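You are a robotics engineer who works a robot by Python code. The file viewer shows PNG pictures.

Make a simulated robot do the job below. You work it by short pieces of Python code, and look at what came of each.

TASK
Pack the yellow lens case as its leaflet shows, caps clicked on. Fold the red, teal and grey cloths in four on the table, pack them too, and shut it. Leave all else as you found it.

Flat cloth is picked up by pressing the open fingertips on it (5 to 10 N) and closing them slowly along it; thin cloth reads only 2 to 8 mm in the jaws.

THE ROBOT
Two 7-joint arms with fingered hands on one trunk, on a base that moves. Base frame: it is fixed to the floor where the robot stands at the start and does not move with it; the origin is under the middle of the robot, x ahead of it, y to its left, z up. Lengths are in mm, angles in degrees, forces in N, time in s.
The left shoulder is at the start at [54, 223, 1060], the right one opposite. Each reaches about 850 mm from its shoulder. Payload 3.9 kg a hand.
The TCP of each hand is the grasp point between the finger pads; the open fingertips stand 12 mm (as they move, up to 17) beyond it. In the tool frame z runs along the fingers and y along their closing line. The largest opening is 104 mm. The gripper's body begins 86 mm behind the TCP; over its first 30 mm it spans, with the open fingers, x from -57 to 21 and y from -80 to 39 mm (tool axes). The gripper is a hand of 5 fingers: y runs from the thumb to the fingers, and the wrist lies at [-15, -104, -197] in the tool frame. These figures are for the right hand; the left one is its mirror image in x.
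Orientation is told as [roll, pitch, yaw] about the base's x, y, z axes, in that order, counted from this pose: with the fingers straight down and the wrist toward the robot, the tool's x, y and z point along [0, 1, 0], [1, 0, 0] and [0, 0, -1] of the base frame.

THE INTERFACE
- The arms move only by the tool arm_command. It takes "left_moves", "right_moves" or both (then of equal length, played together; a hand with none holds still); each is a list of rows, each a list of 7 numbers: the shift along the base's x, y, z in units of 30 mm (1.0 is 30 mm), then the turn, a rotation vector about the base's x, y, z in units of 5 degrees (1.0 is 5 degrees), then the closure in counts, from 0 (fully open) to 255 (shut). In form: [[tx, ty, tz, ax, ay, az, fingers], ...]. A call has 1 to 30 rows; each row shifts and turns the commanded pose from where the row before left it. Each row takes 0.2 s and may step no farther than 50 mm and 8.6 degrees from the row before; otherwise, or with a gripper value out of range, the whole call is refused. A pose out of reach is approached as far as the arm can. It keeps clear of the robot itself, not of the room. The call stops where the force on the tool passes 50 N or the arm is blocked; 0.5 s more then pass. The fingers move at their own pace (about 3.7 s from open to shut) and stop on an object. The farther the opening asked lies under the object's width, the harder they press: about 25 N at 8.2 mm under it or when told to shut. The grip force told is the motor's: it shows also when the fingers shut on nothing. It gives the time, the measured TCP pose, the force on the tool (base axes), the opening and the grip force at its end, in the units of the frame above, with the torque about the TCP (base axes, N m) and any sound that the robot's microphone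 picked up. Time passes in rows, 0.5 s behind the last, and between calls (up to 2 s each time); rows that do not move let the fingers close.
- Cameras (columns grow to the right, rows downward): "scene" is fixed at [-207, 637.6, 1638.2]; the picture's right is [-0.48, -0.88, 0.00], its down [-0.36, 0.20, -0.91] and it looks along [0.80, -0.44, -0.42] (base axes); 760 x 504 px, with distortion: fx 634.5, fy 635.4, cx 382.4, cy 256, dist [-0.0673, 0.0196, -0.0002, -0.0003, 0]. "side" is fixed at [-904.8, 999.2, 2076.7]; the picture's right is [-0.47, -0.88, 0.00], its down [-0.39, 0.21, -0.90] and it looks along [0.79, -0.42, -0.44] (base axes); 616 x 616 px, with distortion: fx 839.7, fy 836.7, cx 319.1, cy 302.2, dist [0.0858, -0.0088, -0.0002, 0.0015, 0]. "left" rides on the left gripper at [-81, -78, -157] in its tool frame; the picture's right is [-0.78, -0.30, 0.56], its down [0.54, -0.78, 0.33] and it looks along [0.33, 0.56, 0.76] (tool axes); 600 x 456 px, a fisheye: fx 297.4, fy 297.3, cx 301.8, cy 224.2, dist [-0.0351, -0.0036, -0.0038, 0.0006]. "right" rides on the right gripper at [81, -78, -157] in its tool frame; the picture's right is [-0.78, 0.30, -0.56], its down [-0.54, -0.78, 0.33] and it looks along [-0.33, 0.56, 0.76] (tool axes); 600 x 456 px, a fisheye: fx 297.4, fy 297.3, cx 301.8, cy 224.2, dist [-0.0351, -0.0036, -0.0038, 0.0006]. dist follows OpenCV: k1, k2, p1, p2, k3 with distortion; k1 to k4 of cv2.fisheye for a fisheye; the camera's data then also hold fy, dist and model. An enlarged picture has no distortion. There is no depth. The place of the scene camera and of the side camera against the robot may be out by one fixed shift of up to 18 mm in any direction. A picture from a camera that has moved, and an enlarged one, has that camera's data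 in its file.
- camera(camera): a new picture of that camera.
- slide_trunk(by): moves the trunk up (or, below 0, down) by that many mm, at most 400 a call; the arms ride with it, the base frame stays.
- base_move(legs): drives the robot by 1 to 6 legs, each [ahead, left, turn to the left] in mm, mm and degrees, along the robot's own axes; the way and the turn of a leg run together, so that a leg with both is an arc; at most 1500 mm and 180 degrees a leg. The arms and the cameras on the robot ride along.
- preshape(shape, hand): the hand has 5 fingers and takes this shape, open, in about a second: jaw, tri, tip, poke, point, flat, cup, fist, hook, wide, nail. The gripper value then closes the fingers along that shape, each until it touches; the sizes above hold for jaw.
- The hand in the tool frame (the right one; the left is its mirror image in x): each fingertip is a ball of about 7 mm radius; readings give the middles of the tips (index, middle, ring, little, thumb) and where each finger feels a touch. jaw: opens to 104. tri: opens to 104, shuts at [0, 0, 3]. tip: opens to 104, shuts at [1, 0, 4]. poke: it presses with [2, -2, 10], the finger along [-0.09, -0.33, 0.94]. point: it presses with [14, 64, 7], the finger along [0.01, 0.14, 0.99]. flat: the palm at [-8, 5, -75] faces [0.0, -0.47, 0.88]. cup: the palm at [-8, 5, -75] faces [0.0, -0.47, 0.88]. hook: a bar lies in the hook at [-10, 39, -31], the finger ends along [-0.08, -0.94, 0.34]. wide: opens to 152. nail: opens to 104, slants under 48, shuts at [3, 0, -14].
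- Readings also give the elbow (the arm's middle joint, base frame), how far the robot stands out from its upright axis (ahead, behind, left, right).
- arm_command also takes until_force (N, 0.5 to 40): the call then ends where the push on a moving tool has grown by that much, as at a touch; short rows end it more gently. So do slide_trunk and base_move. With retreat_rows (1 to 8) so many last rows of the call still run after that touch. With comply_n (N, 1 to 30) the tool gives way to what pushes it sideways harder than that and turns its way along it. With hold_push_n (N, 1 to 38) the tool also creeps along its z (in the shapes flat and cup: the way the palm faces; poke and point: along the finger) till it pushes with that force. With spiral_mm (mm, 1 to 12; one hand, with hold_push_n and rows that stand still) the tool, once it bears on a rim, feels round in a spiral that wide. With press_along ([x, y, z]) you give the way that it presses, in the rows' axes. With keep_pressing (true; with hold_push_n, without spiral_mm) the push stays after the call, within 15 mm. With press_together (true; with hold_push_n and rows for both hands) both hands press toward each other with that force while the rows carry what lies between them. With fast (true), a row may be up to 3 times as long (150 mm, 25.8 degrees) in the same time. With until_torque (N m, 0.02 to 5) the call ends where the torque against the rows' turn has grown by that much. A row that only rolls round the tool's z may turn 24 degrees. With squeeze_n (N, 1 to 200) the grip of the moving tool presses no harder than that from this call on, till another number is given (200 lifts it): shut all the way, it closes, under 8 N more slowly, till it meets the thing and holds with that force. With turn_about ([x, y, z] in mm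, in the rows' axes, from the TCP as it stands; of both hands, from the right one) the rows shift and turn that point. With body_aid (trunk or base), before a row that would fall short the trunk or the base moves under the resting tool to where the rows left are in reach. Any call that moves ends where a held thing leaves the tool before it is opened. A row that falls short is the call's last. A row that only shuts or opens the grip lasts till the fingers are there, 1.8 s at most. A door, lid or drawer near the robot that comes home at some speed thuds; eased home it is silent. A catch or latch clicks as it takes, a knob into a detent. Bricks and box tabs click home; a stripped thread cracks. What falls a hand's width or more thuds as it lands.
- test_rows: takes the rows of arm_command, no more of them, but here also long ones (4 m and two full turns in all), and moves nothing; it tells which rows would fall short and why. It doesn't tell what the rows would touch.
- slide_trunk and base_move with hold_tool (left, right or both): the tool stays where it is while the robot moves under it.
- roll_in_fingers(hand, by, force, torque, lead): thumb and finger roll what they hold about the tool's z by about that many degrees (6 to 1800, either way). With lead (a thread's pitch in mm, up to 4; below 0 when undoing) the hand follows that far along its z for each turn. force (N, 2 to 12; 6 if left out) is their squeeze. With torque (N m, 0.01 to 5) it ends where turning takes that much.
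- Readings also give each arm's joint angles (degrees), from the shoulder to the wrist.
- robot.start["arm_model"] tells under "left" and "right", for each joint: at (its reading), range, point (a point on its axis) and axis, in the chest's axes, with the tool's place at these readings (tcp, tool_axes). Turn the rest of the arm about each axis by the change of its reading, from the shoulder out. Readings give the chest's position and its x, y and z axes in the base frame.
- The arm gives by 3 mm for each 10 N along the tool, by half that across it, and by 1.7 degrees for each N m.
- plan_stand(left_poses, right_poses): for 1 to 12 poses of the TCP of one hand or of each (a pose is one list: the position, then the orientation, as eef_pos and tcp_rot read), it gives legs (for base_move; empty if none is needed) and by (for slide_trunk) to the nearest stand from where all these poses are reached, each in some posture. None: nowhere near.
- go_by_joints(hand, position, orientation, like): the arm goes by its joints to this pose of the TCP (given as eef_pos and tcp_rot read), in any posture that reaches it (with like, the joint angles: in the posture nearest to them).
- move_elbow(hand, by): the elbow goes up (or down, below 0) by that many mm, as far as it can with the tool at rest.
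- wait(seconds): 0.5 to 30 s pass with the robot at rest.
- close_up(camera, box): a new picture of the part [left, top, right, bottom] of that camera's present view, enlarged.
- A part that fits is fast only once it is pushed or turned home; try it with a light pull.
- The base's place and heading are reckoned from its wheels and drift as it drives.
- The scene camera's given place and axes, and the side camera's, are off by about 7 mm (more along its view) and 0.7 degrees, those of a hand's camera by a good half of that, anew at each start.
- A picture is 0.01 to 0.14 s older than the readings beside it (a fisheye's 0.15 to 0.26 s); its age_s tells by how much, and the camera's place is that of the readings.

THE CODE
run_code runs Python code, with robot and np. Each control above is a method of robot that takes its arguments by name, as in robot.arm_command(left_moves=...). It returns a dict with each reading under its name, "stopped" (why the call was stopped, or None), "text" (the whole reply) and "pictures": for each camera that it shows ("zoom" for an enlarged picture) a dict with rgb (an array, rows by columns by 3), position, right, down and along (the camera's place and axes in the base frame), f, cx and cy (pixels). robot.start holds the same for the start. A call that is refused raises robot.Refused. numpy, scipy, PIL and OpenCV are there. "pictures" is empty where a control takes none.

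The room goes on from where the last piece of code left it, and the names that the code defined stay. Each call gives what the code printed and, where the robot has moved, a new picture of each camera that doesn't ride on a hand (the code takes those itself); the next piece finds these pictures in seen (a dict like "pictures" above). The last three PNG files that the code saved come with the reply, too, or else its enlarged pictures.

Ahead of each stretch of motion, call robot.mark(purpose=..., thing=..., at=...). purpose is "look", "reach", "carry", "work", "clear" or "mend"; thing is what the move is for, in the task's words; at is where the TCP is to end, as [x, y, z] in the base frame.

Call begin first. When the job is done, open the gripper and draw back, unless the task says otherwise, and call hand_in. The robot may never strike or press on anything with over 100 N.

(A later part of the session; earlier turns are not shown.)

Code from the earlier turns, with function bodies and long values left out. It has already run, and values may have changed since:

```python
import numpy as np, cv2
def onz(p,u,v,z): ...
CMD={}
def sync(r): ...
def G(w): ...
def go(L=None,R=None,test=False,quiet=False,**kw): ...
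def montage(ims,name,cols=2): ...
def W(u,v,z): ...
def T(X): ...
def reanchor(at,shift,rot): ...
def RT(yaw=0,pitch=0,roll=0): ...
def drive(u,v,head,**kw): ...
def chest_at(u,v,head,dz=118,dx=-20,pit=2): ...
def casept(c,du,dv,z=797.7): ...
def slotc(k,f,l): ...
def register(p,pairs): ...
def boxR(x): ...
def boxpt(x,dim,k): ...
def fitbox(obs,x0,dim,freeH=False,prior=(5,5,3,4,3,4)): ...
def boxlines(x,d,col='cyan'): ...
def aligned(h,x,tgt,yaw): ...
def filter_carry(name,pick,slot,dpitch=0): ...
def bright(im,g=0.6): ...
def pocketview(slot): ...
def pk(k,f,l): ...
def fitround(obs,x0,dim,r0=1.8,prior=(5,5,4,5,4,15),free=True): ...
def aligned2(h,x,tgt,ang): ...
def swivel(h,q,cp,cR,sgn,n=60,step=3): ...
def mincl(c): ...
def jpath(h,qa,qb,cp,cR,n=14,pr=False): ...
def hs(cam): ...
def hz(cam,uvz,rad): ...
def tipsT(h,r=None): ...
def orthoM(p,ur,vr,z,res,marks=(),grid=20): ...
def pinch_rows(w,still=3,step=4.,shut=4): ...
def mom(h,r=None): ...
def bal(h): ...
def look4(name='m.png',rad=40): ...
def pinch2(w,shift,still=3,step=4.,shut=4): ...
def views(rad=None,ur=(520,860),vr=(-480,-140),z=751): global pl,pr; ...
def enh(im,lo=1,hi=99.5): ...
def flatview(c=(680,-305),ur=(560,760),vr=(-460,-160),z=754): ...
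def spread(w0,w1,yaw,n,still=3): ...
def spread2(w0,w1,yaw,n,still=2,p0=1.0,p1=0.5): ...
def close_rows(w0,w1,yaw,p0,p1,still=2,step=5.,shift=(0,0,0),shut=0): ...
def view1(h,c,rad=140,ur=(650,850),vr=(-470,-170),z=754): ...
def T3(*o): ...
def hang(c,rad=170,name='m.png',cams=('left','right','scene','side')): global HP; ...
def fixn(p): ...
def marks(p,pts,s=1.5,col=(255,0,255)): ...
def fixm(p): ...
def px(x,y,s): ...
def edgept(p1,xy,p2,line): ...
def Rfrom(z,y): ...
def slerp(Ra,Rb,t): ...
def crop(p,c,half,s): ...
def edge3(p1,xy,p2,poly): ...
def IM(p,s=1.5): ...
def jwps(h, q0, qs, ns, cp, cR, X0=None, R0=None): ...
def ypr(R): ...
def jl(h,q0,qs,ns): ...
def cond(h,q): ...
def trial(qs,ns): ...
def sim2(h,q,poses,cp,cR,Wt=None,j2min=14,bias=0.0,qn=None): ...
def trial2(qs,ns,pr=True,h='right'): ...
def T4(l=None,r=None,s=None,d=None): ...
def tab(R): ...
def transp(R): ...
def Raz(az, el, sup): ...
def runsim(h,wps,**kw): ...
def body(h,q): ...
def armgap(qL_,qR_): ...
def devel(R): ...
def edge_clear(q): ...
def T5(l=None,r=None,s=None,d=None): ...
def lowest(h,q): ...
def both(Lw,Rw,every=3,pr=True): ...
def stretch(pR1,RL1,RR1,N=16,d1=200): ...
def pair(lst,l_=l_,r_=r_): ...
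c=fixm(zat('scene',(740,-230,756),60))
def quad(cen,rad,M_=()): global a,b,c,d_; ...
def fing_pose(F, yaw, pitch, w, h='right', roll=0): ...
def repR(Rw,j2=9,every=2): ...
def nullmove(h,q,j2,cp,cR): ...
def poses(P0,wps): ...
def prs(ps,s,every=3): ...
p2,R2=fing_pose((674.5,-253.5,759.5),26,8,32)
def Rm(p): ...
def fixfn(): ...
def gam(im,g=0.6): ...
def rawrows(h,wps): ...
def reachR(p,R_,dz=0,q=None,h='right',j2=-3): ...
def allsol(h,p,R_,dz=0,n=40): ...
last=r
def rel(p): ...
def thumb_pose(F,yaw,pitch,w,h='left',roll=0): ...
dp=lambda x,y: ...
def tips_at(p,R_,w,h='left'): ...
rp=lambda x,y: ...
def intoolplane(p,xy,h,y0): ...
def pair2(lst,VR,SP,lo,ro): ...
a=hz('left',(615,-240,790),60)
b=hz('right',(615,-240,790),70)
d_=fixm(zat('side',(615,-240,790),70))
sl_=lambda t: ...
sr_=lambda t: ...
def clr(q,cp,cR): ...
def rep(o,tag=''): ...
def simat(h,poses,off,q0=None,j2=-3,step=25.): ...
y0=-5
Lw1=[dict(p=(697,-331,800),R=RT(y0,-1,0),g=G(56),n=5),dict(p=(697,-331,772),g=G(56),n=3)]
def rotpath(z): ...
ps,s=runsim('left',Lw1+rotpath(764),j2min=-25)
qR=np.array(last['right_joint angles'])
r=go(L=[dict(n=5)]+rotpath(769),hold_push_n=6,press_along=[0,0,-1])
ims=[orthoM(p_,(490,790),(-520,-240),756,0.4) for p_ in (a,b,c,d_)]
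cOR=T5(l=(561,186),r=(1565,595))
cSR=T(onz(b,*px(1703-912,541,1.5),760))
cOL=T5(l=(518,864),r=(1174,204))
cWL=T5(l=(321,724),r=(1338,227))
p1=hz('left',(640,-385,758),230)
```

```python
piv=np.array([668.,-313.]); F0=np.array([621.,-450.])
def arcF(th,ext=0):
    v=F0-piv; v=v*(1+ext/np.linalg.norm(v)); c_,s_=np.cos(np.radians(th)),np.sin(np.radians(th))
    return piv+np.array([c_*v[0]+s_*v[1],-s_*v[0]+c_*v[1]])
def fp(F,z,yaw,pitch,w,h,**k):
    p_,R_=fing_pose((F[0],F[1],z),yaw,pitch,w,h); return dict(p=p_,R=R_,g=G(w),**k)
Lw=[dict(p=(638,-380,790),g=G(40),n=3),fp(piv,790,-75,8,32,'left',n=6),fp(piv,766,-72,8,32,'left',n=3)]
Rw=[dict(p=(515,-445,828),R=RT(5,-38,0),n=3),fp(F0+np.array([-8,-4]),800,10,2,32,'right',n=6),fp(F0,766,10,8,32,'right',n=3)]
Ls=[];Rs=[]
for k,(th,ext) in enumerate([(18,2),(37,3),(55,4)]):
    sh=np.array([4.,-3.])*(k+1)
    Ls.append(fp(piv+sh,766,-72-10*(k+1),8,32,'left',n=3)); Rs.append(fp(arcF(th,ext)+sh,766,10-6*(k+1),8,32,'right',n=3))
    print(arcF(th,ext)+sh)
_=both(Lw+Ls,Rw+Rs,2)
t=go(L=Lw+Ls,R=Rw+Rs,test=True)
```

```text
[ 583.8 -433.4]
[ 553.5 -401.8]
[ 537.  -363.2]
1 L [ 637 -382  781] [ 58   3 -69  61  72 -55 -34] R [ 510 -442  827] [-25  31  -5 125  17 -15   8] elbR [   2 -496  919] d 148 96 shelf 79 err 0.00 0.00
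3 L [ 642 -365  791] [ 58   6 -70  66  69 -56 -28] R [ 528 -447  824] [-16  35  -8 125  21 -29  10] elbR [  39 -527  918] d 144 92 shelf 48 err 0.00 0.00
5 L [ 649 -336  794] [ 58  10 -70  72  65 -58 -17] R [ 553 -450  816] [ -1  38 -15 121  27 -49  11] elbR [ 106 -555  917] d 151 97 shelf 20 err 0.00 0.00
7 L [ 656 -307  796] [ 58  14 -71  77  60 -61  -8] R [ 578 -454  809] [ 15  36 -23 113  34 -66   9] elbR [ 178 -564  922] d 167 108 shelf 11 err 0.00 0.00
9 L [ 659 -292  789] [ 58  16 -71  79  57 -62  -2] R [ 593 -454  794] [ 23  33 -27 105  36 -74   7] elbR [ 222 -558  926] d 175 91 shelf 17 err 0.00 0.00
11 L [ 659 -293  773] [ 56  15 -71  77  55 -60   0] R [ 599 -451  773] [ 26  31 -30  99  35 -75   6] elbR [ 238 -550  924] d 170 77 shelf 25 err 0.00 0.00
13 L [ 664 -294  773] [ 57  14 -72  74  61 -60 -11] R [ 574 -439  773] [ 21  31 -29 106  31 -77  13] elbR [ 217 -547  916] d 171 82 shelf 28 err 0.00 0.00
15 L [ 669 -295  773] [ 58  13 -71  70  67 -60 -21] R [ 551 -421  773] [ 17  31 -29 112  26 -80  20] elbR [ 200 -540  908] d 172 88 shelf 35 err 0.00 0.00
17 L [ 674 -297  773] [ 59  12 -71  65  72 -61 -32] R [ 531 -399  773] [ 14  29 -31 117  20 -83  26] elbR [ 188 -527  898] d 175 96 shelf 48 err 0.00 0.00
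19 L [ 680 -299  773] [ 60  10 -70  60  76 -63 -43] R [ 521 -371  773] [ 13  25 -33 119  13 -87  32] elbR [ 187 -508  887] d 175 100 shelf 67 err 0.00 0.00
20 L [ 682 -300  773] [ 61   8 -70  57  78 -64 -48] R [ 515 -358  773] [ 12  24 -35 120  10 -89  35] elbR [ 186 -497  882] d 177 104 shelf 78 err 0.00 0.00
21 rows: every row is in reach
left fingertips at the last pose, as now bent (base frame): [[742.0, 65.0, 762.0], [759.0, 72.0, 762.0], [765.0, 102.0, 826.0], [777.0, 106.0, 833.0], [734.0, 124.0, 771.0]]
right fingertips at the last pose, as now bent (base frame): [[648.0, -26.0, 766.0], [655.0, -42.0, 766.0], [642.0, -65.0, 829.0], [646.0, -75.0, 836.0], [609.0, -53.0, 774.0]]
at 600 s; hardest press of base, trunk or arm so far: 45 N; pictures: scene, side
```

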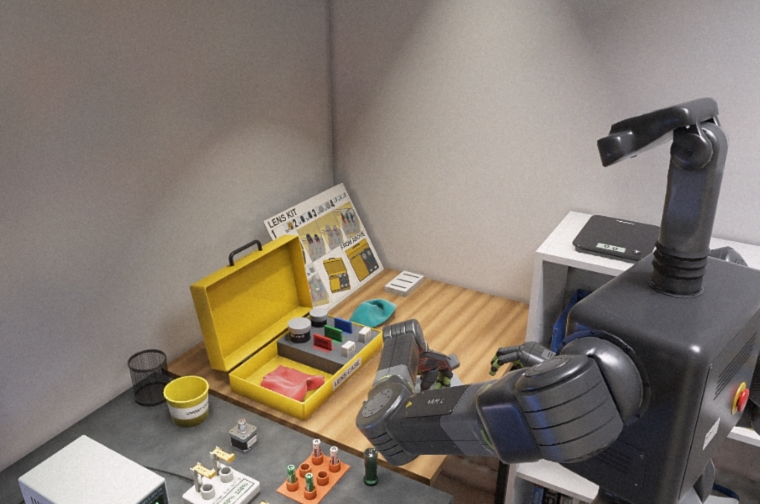

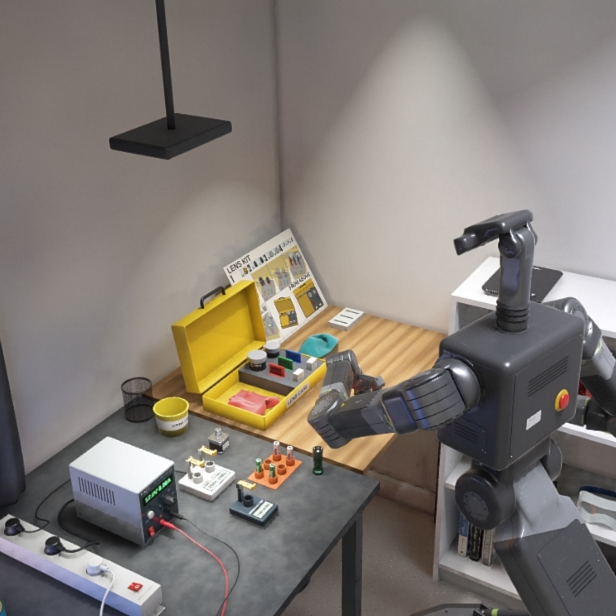

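```python
Lw=[dict(p=(638,-380,790),g=G(40),n=3),fp(piv,790,-80,8,32,'left',n=6),fp(piv,766,-80,8,32,'left',n=3)]
Rw=[dict(p=(510,-438,828),R=RT(-2,-40,0),n=3),fp(F0+np.array([-8,0]),800,-10,0,32,'right',n=6),fp(F0,766,-10,8,32,'right',n=3)]
Ls=[];Rs=[]
for k,(th,ext) in enumerate([(18,2),(37,3),(55,4)]):
    sh=np.array([4.,-3.])*(k+1)
    Ls.append(fp(piv+sh,766,-80-8*(k+1),8,32,'left',n=3)); Rs.append(fp(arcF(th,ext)+sh,766,-10-3*(k+1),8,32,'right',n=3))
_=both(Lw+Ls,Rw+Rs,2)
t=go(L=Lw+Ls,R=Rw+Rs,test=True)
```

```text
1 L [ 637 -382  781] [ 58   3 -69  61  72 -55 -34] R [ 507 -437  827] [-27  22  -4 126  12 -15   5] elbR [  -6 -449  904] d 149 97 shelf 126 err 0.00 0.00
3 L [ 642 -365  791] [ 58   6 -70  66  70 -57 -29] R [ 523 -439  824] [-20  19  -4 127  11 -32   6] elbR [  28 -437  884] d 143 91 shelf 138 err 0.00 0.00
5 L [ 650 -336  794] [ 59  10 -70  71  67 -59 -21] R [ 550 -441  816] [ -7  16  -7 125   9 -56   8] elbR [  98 -439  865] d 146 92 shelf 136 err 0.00 0.00
7 L [ 658 -306  796] [ 59  14 -71  75  64 -61 -14] R [ 577 -443  808] [  6  13 -10 117   8 -76  10] elbR [ 176 -442  862] d 159 75 shelf 133 err 0.00 0.00
9 L [ 662 -292  789] [ 58  15 -71  76  62 -62 -11] R [ 594 -444  794] [ 14  11 -11 109   8 -84  10] elbR [ 222 -443  869] d 167 62 shelf 132 err 0.00 0.00
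11 L [ 662 -292  773] [ 57  15 -71  74  62 -60 -12] R [ 600 -444  773] [ 18  10 -12 102   9 -86   9] elbR [ 239 -442  874] d 164 60 shelf 133 err 0.00 0.00
13 L [ 666 -293  773] [ 58  14 -71  71  66 -60 -21] R [ 575 -432  773] [ 13  10 -13 108   7 -88  12] elbR [ 218 -434  867] d 166 62 shelf 141 err 0.00 0.00
15 L [ 671 -295  773] [ 59  12 -71  67  70 -61 -29] R [ 553 -415  773] [  9   9 -14 113   3 -90  15] elbR [ 198 -423  861] d 169 67 shelf 152 err 0.00 0.00
17 L [ 676 -297  773] [ 60  11 -70  63  74 -62 -38] R [ 533 -393  773] [  6   7 -16 117  -1 -91  18] elbR [ 181 -408  856] d 173 76 shelf 167 err 0.00 0.00
19 L [ 681 -299  773] [ 61   9 -70  59  77 -64 -46] R [ 522 -367  773] [  4   5 -19 119  -6 -92  22] elbR [ 173 -390  854] d 172 82 shelf 185 err 0.00 0.00
20 L [ 683 -300  773] [ 61   8 -70  56  79 -65 -51] R [ 517 -354  773] [  3   3 -21 120  -9 -93  23] elbR [ 169 -381  853] d 175 87 shelf 194 err 0.00 0.00
21 rows: every row is in reach
left fingertips at the last pose, as now bent (base frame): [[742.0, 66.0, 762.0], [759.0, 71.0, 762.0], [766.0, 102.0, 826.0], [778.0, 105.0, 833.0], [735.0, 125.0, 771.0]]
right fingertips at the last pose, as now bent (base frame): [[650.0, -25.0, 766.0], [654.0, -42.0, 766.0], [637.0, -63.0, 829.0], [639.0, -74.0, 836.0], [607.0, -44.0, 774.0]]
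at 600 s; hardest press of base, trunk or arm so far: 45 N; pictures: scene, side
```

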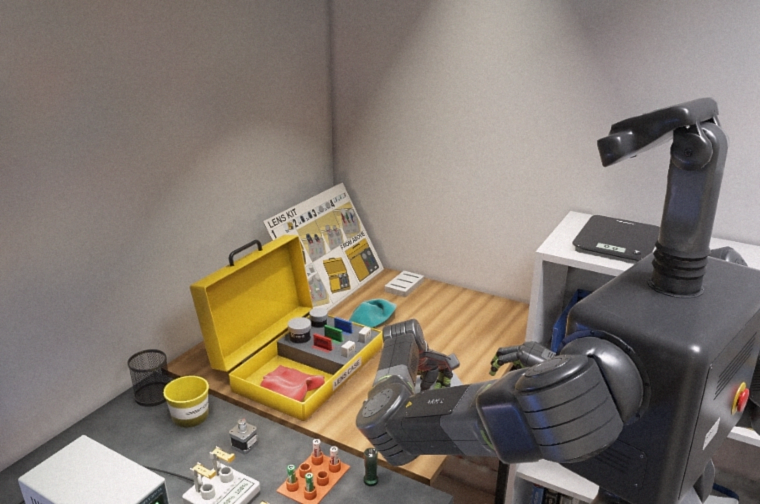

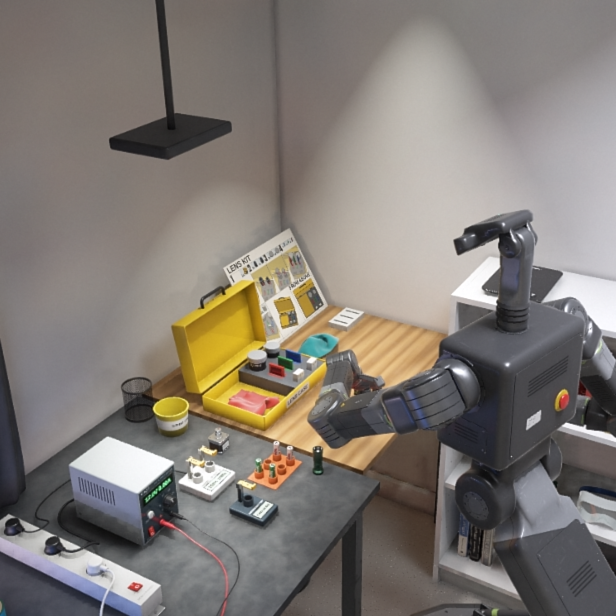

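```python
Rs=[fp(arcF(th,ext)+np.array([4.,-3.])*(k+1),766,-11,8,32,'right',n=3) for k,(th,ext) in enumerate([(18,2),(37,3),(55,4)])]
robot.mark(purpose='reach',thing='grey cloth',at=[float(x) for x in W(600,-444,766)])
r=go(L=Lw,R=Rw)
robot.mark(purpose='work',thing='grey cloth',at=[float(x) for x in W(532,-398,766)])
r=go(L=[dict(n=6)]+Ls[:2],R=[dict(n=6)]+Rs[:2],hold_push_n=5,press_along=[0,0,-1]); sync(r)
print(tipsT('left')[[0,1,4]],tipsT('right')[[0,1,4]])
quad((630,-370,758),150)
p1=hz('left',(630,-370,758),200);p2=hz('right',(630,-370,758),200)
montage([orthoM(p_,(480,820),(-540,-220),756,0.4) for p_ in (p1,p2)],'o.png')
```

```text
t 601.3 stopped: stopped in row 3 (left hand): the held thing left the tool; the commanded pose is now the 
L UVz [ 636.4 -381.2  779.5] ypr [-94.9  -1.   -0.3] F [ 1.7 -0.   0.7] w 40.9 gf 0.1 elb [532.  -1. 999.] q [ 57.   3. -69.  62.  72. -55. -34.]
R UVz [ 507.8 -437.7  827.4] ypr [ -0.7 -41.1  -0.1] F [-0.1  0.4  1.1] w 32.9 gf 0.1 elb [  -3. -447.  905.] q [-27.  22.  -4. 126.  12. -16.   5.]
  > hardest press of base, trunk or arm so far: 45 N
  > stops so far: 1
Traceback (most recent call last):
  File "code311", line 5, in <module>
    r=go(L=[dict(n=6)]+Ls[:2],R=[dict(n=6)]+Rs[:2],hold_push_n=5,press_along=[0,0,-1]); sync(r)
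Refused: row 7 steps farther than a row can; nothing moved
at 601 s; hardest press of base, trunk or arm so far: 45 N; pictures: scene, side
```

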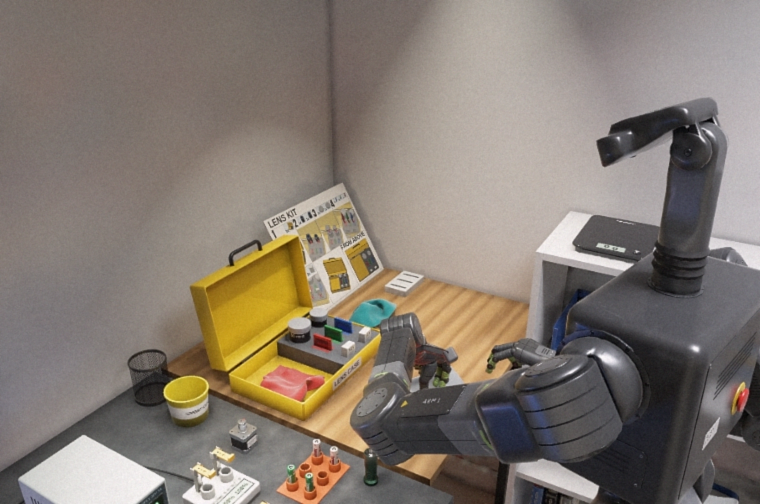

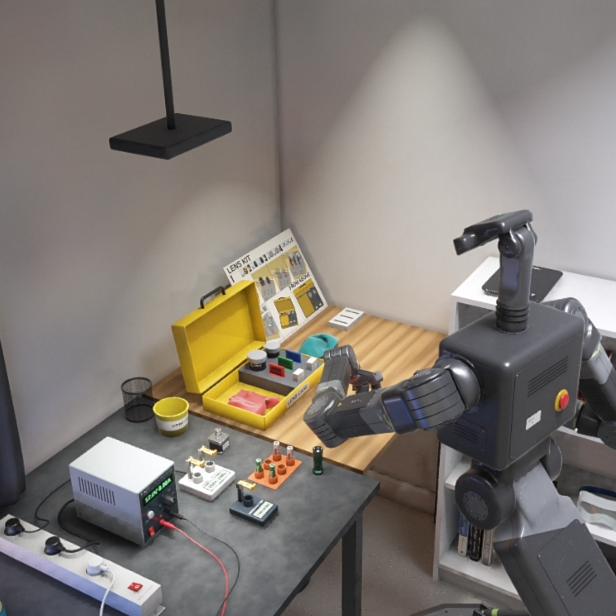

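```python
sync(last)
def gos(**k):
    r=go(**k)
    if r['stopped']: raise RuntimeError('stopped: '+str(r['stopped']))
    return r
robot.mark(purpose='reach',thing='grey cloth',at=[float(x) for x in W(600,-444,766)])
r=gos(L=Lw[1:],R=Rw[1:])
robot.mark(purpose='work',thing='grey cloth',at=[float(x) for x in W(532,-398,766)])
r=gos(L=[dict(n=6)]+Ls[:2],R=[dict(n=6)]+Rs[:2],hold_push_n=5,press_along=[0,0,-1]); sync(r)
print(tipsT('left')[[0,1,4]],tipsT('right')[[0,1,4]])
quad((630,-370,758),150)
p1=hz('left',(630,-370,758),200);p2=hz('right',(630,-370,758),200)
montage([orthoM(p_,(480,820),(-540,-220),756,0.4) for p_ in (p1,p2)],'o.png')
```

```text
t 604.2 stopped: 
L UVz [ 661.7 -291.3  773. ] ypr [-80.    7.8   0. ] F [ 1.6 -0.1  0.4] w 31.1 gf 0.0 elb [542.  65. 999.] q [ 56.  15. -70.  76.  60. -61. -12.]
R UVz [ 600.6 -443.1  773.4] ypr [-9.8  8.   0.1] F [0.1 0.3 0.7] w 32.9 gf 0.0 elb [ 239. -453.  877.] q [ 18.  13. -14. 102.  11. -86.  12.]
  > hardest press of base, trunk or arm so far: 45 N
  > stops so far: 1
t 607.2 stopped: 
L UVz [ 675.3 -296.8  765.5] ypr [-95.8   7.6  -0.1] F [0.8 0.6 5.1] w 33.2 gf 0.1 elb [ 545.   38. 1007.] q [ 58.  10. -69.  63.  73. -62. -38.]
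R UVz [ 533.3 -394.3  765.2] ypr [-10.8   7.6   0.3] F [ 0.9 -0.1  4.4] w 33.2 gf 0.0 elb [ 176. -430.  861.] q [  6.  12. -17. 116.   5. -88.  17.]
  > hardest press of base, trunk or arm so far: 45 N
  > stops so far: 1
[[ 664.3 -318.8  758.2]
 [ 681.5 -319.6  758.7]
 [ 676.6 -272.5  765.5]] [[ 556.8 -390.5  757.6]
 [ 553.3 -407.   758.8]
 [ 509.3 -390.3  765.5]]
at 607 s; hardest press of base, trunk or arm so far: 45 N; pictures: scene, side, m.png, o.png
```

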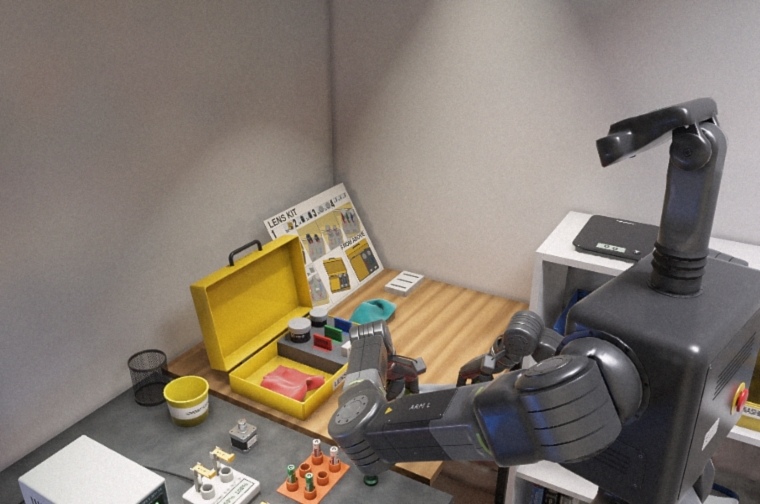

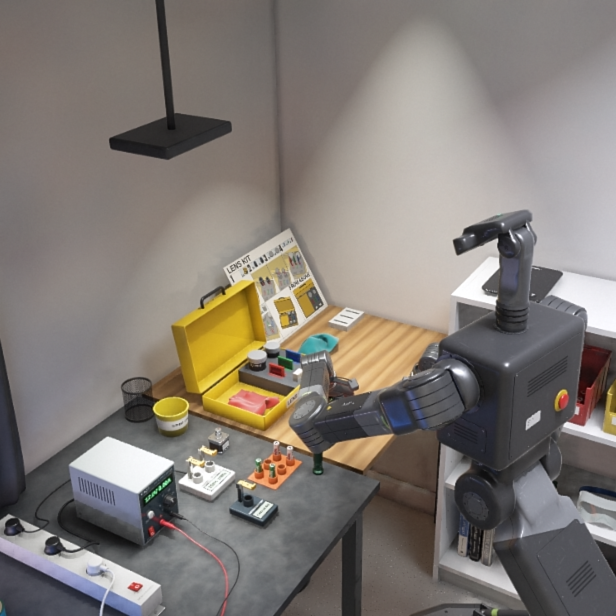

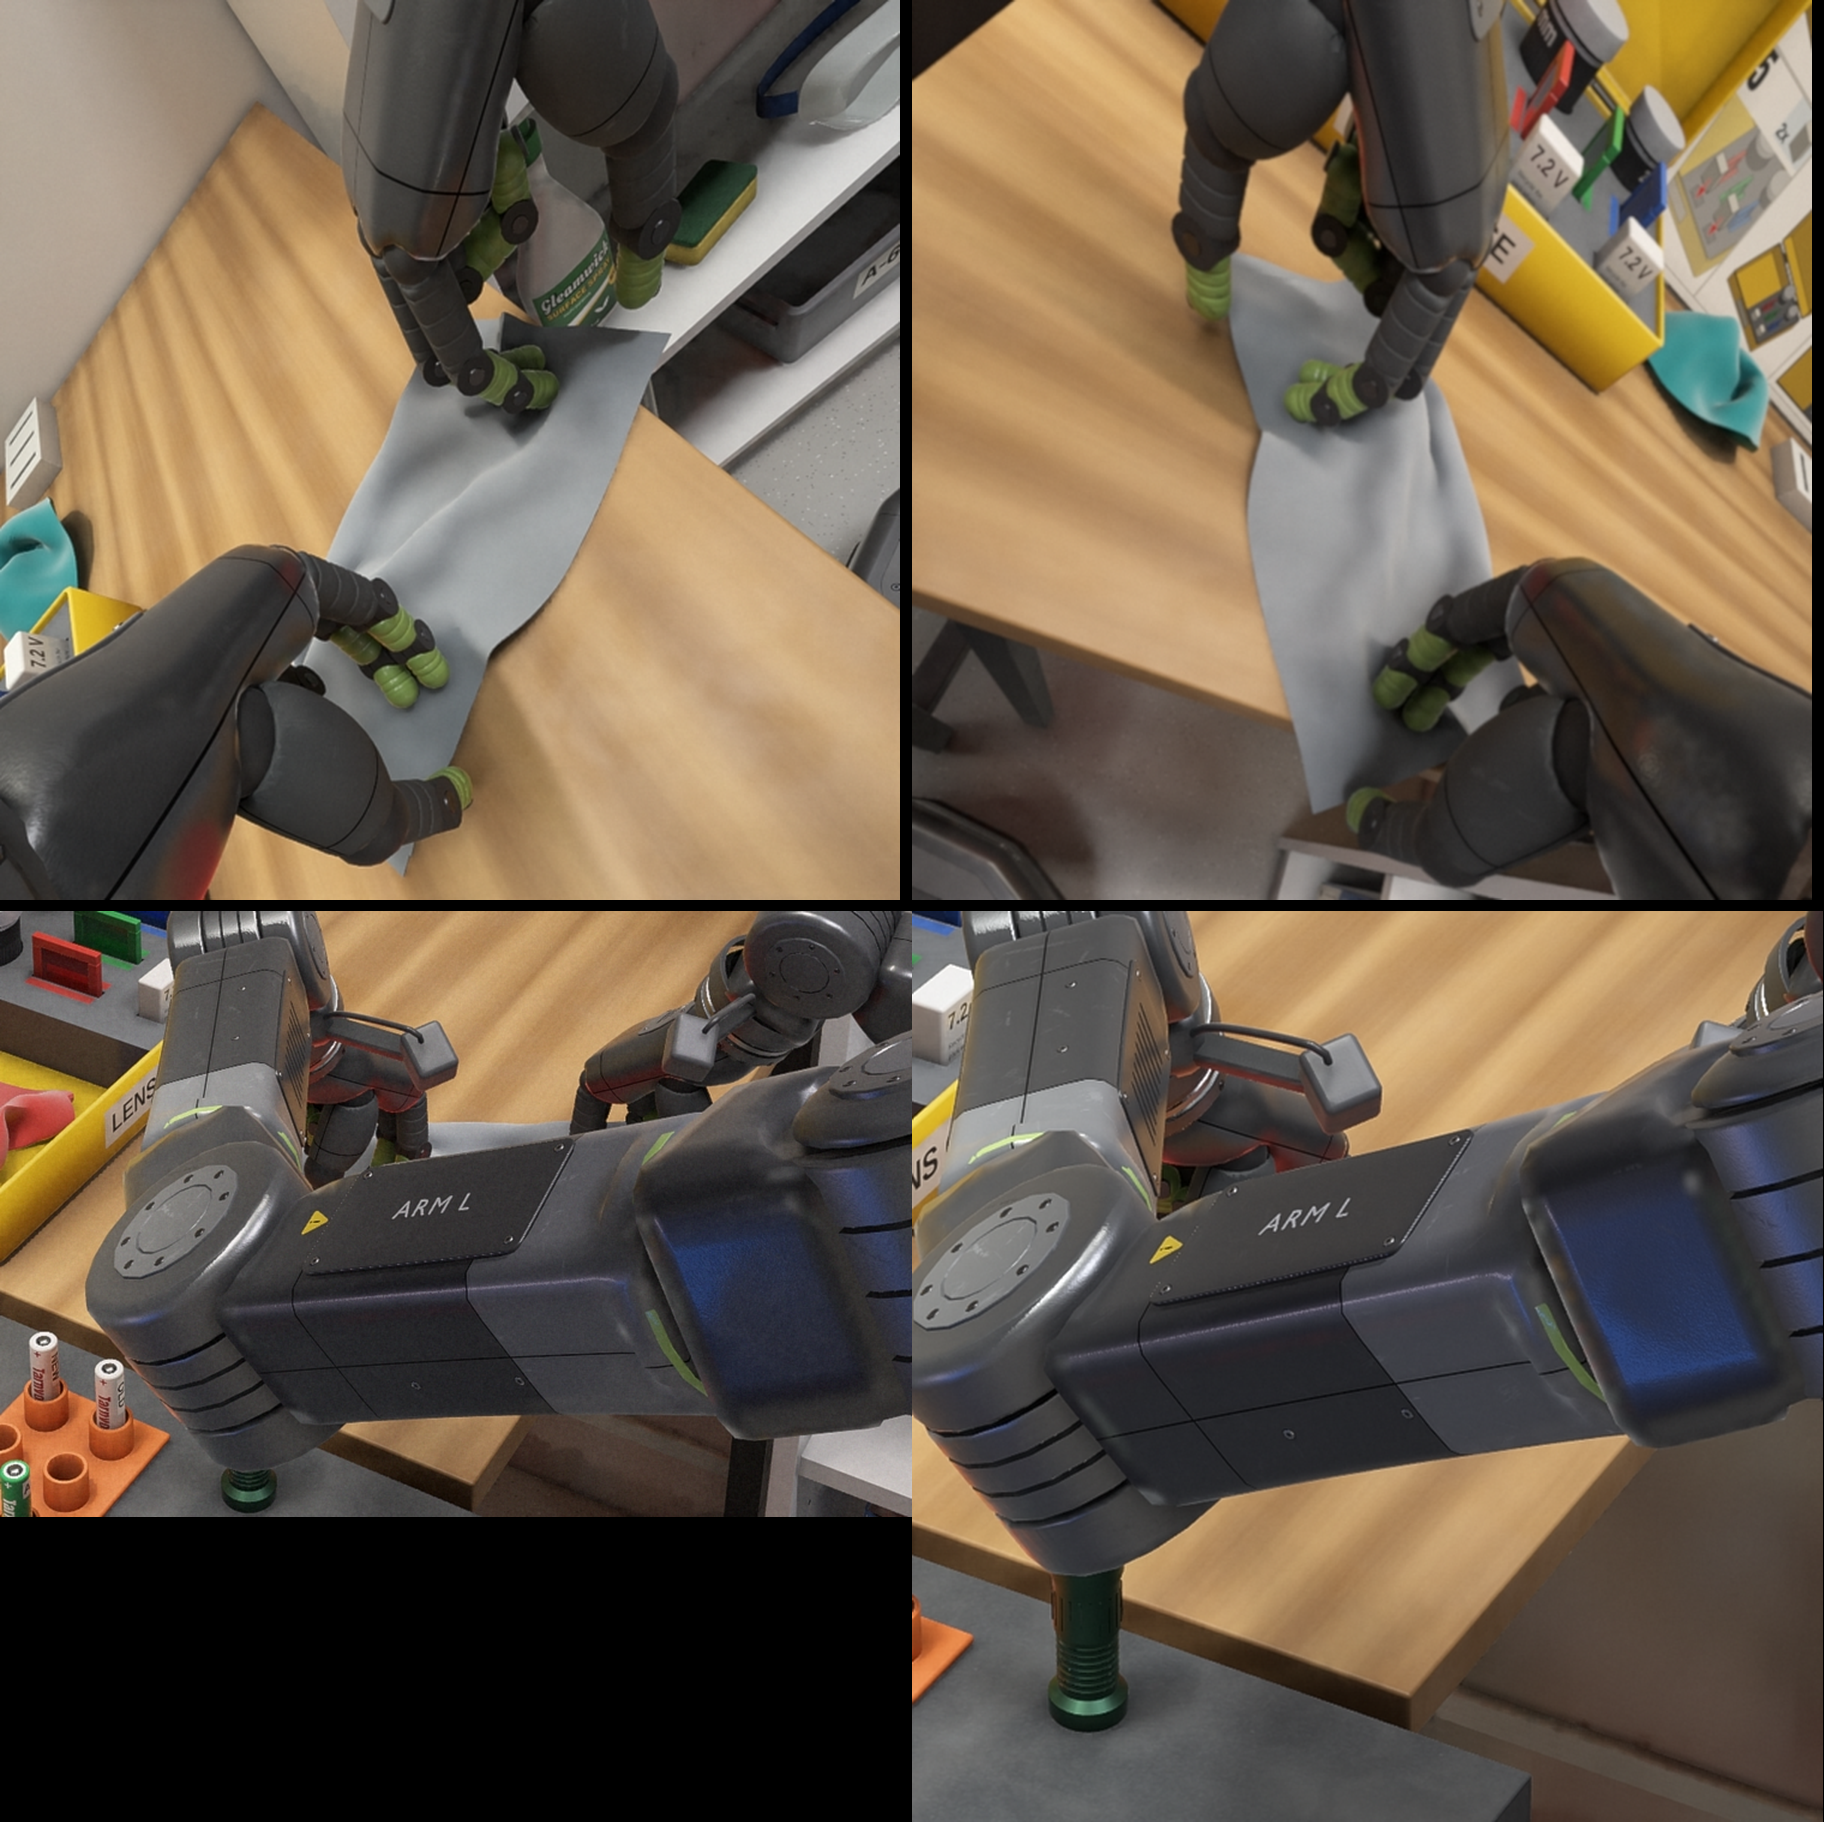

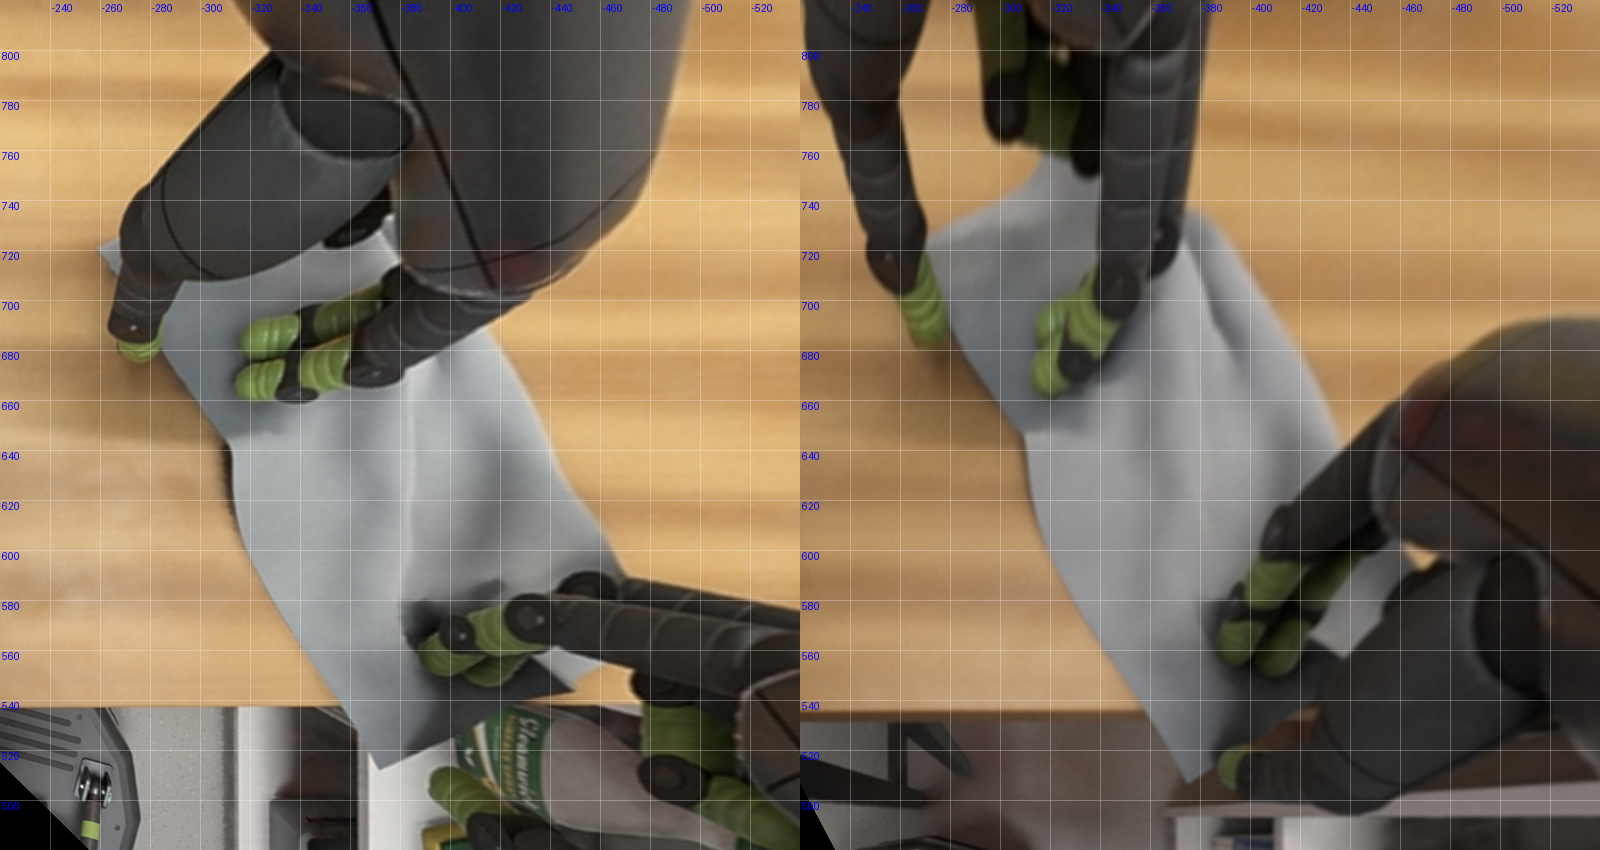

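```python
zL=tipsT('left')[:2,2].mean(); zR=tipsT('right')[:2,2].mean(); print(zL,zR, T(CMD['left']['p']),T(CMD['right']['p']))
Ls=[fp((674,-324),zL,-100,8,32,'left',n=3),fp((674,-329),zL,-104,8,32,'left',n=3)]
Rs=[fp((545,-383),zR,-15,8,32,'right',n=3),fp((540,-364),zR,-19,8,32,'right',n=3)]
Lu=[fp((676,-326),785,-100,6,32,'left',n=3),dict(p=(700,-240,850),R=RT(-85,-10,0),n=6)]
Ru=[fp((541,-366),778,-15,5,32,'right',n=3),fp((548,-385),785,2,-14,32,'right',n=6)]
_=both(Ls+Lu,Rs+Ru,2)
t=go(L=Ls+Lu,R=Rs+Ru,test=True)
```

```text
758.4537429844917 758.1980915428911 [ 675.3 -296.8  765.5] [ 533.3 -394.3  765.2]
1 L [ 675 -300  766] [ 59   9 -69  60  74 -63 -43] R [ 527 -381  765] [  5  10 -19 117   1 -89  20] elbR [ 173 -418  858] d 169 81 shelf 157 err 0.00 0.00
3 L [ 676 -303  766] [ 60   8 -69  58  76 -64 -46] R [ 523 -368  765] [  4   8 -21 118  -4 -91  23] elbR [ 171 -405  855] d 166 78 shelf 170 err 0.00 0.00
5 L [ 677 -307  766] [ 60   6 -69  55  77 -65 -50] R [ 520 -354  765] [  3   6 -23 118  -7 -92  26] elbR [ 170 -392  854] d 164 77 shelf 183 err 0.00 0.00
7 L [ 677 -305  783] [ 60   9 -68  60  76 -65 -46] R [ 520 -357  778] [  3   7 -23 121  -6 -91  24] elbR [ 167 -400  855] d 166 85 shelf 175 err 0.00 0.00
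9 L [ 681 -293  801] [ 59  14 -66  67  76 -63 -41] R [ 521 -362  784] [  1  10 -22 124  -3 -86  22] elbR [ 152 -413  856] d 176 110 shelf 162 err 0.00 0.00
11 L [ 689 -272  821] [ 57  20 -63  75  77 -60 -37] R [ 522 -371  784] [ -3  15 -21 125   0 -76  19] elbR [ 126 -435  861] d 197 142 shelf 140 err 0.00 0.00
13 L [ 696 -251  840] [ 54  26 -59  82  78 -57 -34] R [ 524 -379  783] [ -6  20 -20 126   5 -64  16] elbR [ 101 -458  870] d 222 169 shelf 117 err 0.00 0.00
14 L [ 700 -240  850] [ 53  29 -57  84  79 -55 -33] R [ 525 -383  783] [ -8  23 -19 125   7 -58  14] elbR [  90 -471  877] d 236 183 shelf 104 err 0.00 0.00
15 rows: every row is in reach
left fingertips at the last pose, as now bent (base frame): [[732.0, 131.0, 848.0], [746.0, 141.0, 848.0], [736.0, 183.0, 901.0], [743.0, 191.0, 908.0], [712.0, 174.0, 841.0]]
right fingertips at the last pose, as now bent (base frame): [[667.0, -41.0, 783.0], [677.0, -55.0, 783.0], [649.0, -92.0, 834.0], [653.0, -103.0, 840.0], [633.0, -73.0, 773.0]]
at 607 s; hardest press of base, trunk or arm so far: 45 N; pictures: scene, side
```

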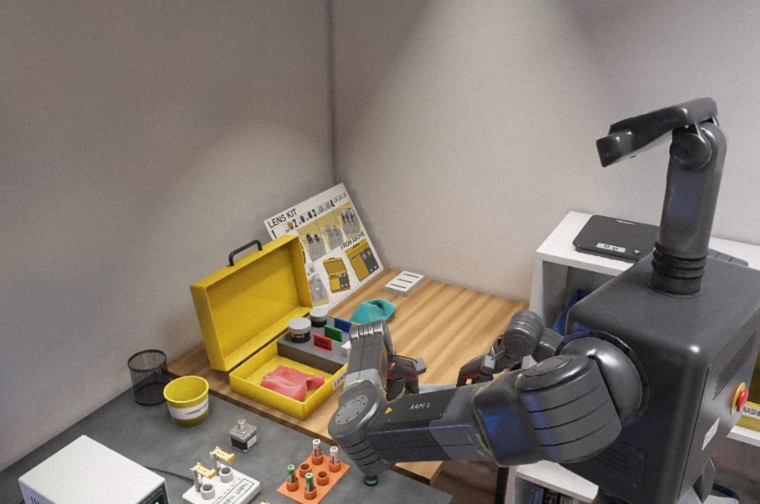

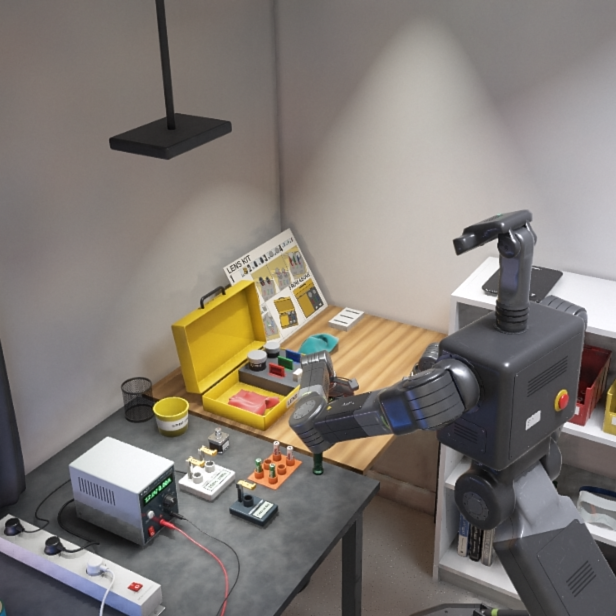

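```python
robot.mark(purpose='work',thing='grey cloth',at=[float(x) for x in W(520,-354,765)])
r=gos(L=[dict(n=2)]+Ls,R=[dict(n=2)]+Rs,hold_push_n=5,press_along=[0,0,-1]); sync(r)
robot.mark(purpose='reach',thing='grey cloth',at=[float(x) for x in W(525,-383,783)])
r=gos(L=Lu,R=Ru)
quad((630,-360,758),150)
p1=hz('left',(630,-360,758),200);p2=hz('right',(600,-360,758),200)
montage([orthoM(p_,(480,820),(-540,-220),756,0.4) for p_ in (p1,p2)],'o.png')
```

```text
t 609.3 stopped: 
L UVz [ 676.9 -306.6  766. ] ypr [-104.     8.     0.1] F [1.9 1.3 5.4] w 32.5 gf 0.1 elb [ 545.   16. 1013.] q [ 60.   7. -69.  56.  76. -65. -50.]
R UVz [ 519.3 -354.4  765.6] ypr [-19.1   8.3  -0.2] F [ 0.3 -0.8  4.7] w 33.6 gf 0.0 elb [ 170. -392.  854.] q [  3.   6. -22. 119.  -8. -92.  26.]
  > hardest press of base, trunk or arm so far: 45 N
  > stops so far: 1
t 611.8 stopped: 
L UVz [ 700.8 -239.1  848.6] ypr [-85.1  -9.7   0.2] F [1.6 0.1 0.3] w 32.9 gf 0.1 elb [ 532.  148. 1001.] q [ 52.  29. -56.  85.  78. -56. -32.]
R UVz [ 524.9 -383.4  781.6] ypr [  2.2 -13.9  -0.2] F [0.1 1.  0.9] w 33.2 gf 0.0 elb [  95. -495.  887.] q [ -6.  28. -23. 126.   6. -57.  20.]
  > hardest press of base, trunk or arm so far: 45 N
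  > stops so far: 1
at 612 s; hardest press of base, trunk or arm so far: 45 N; pictures: scene, side, m.png, o.png
```

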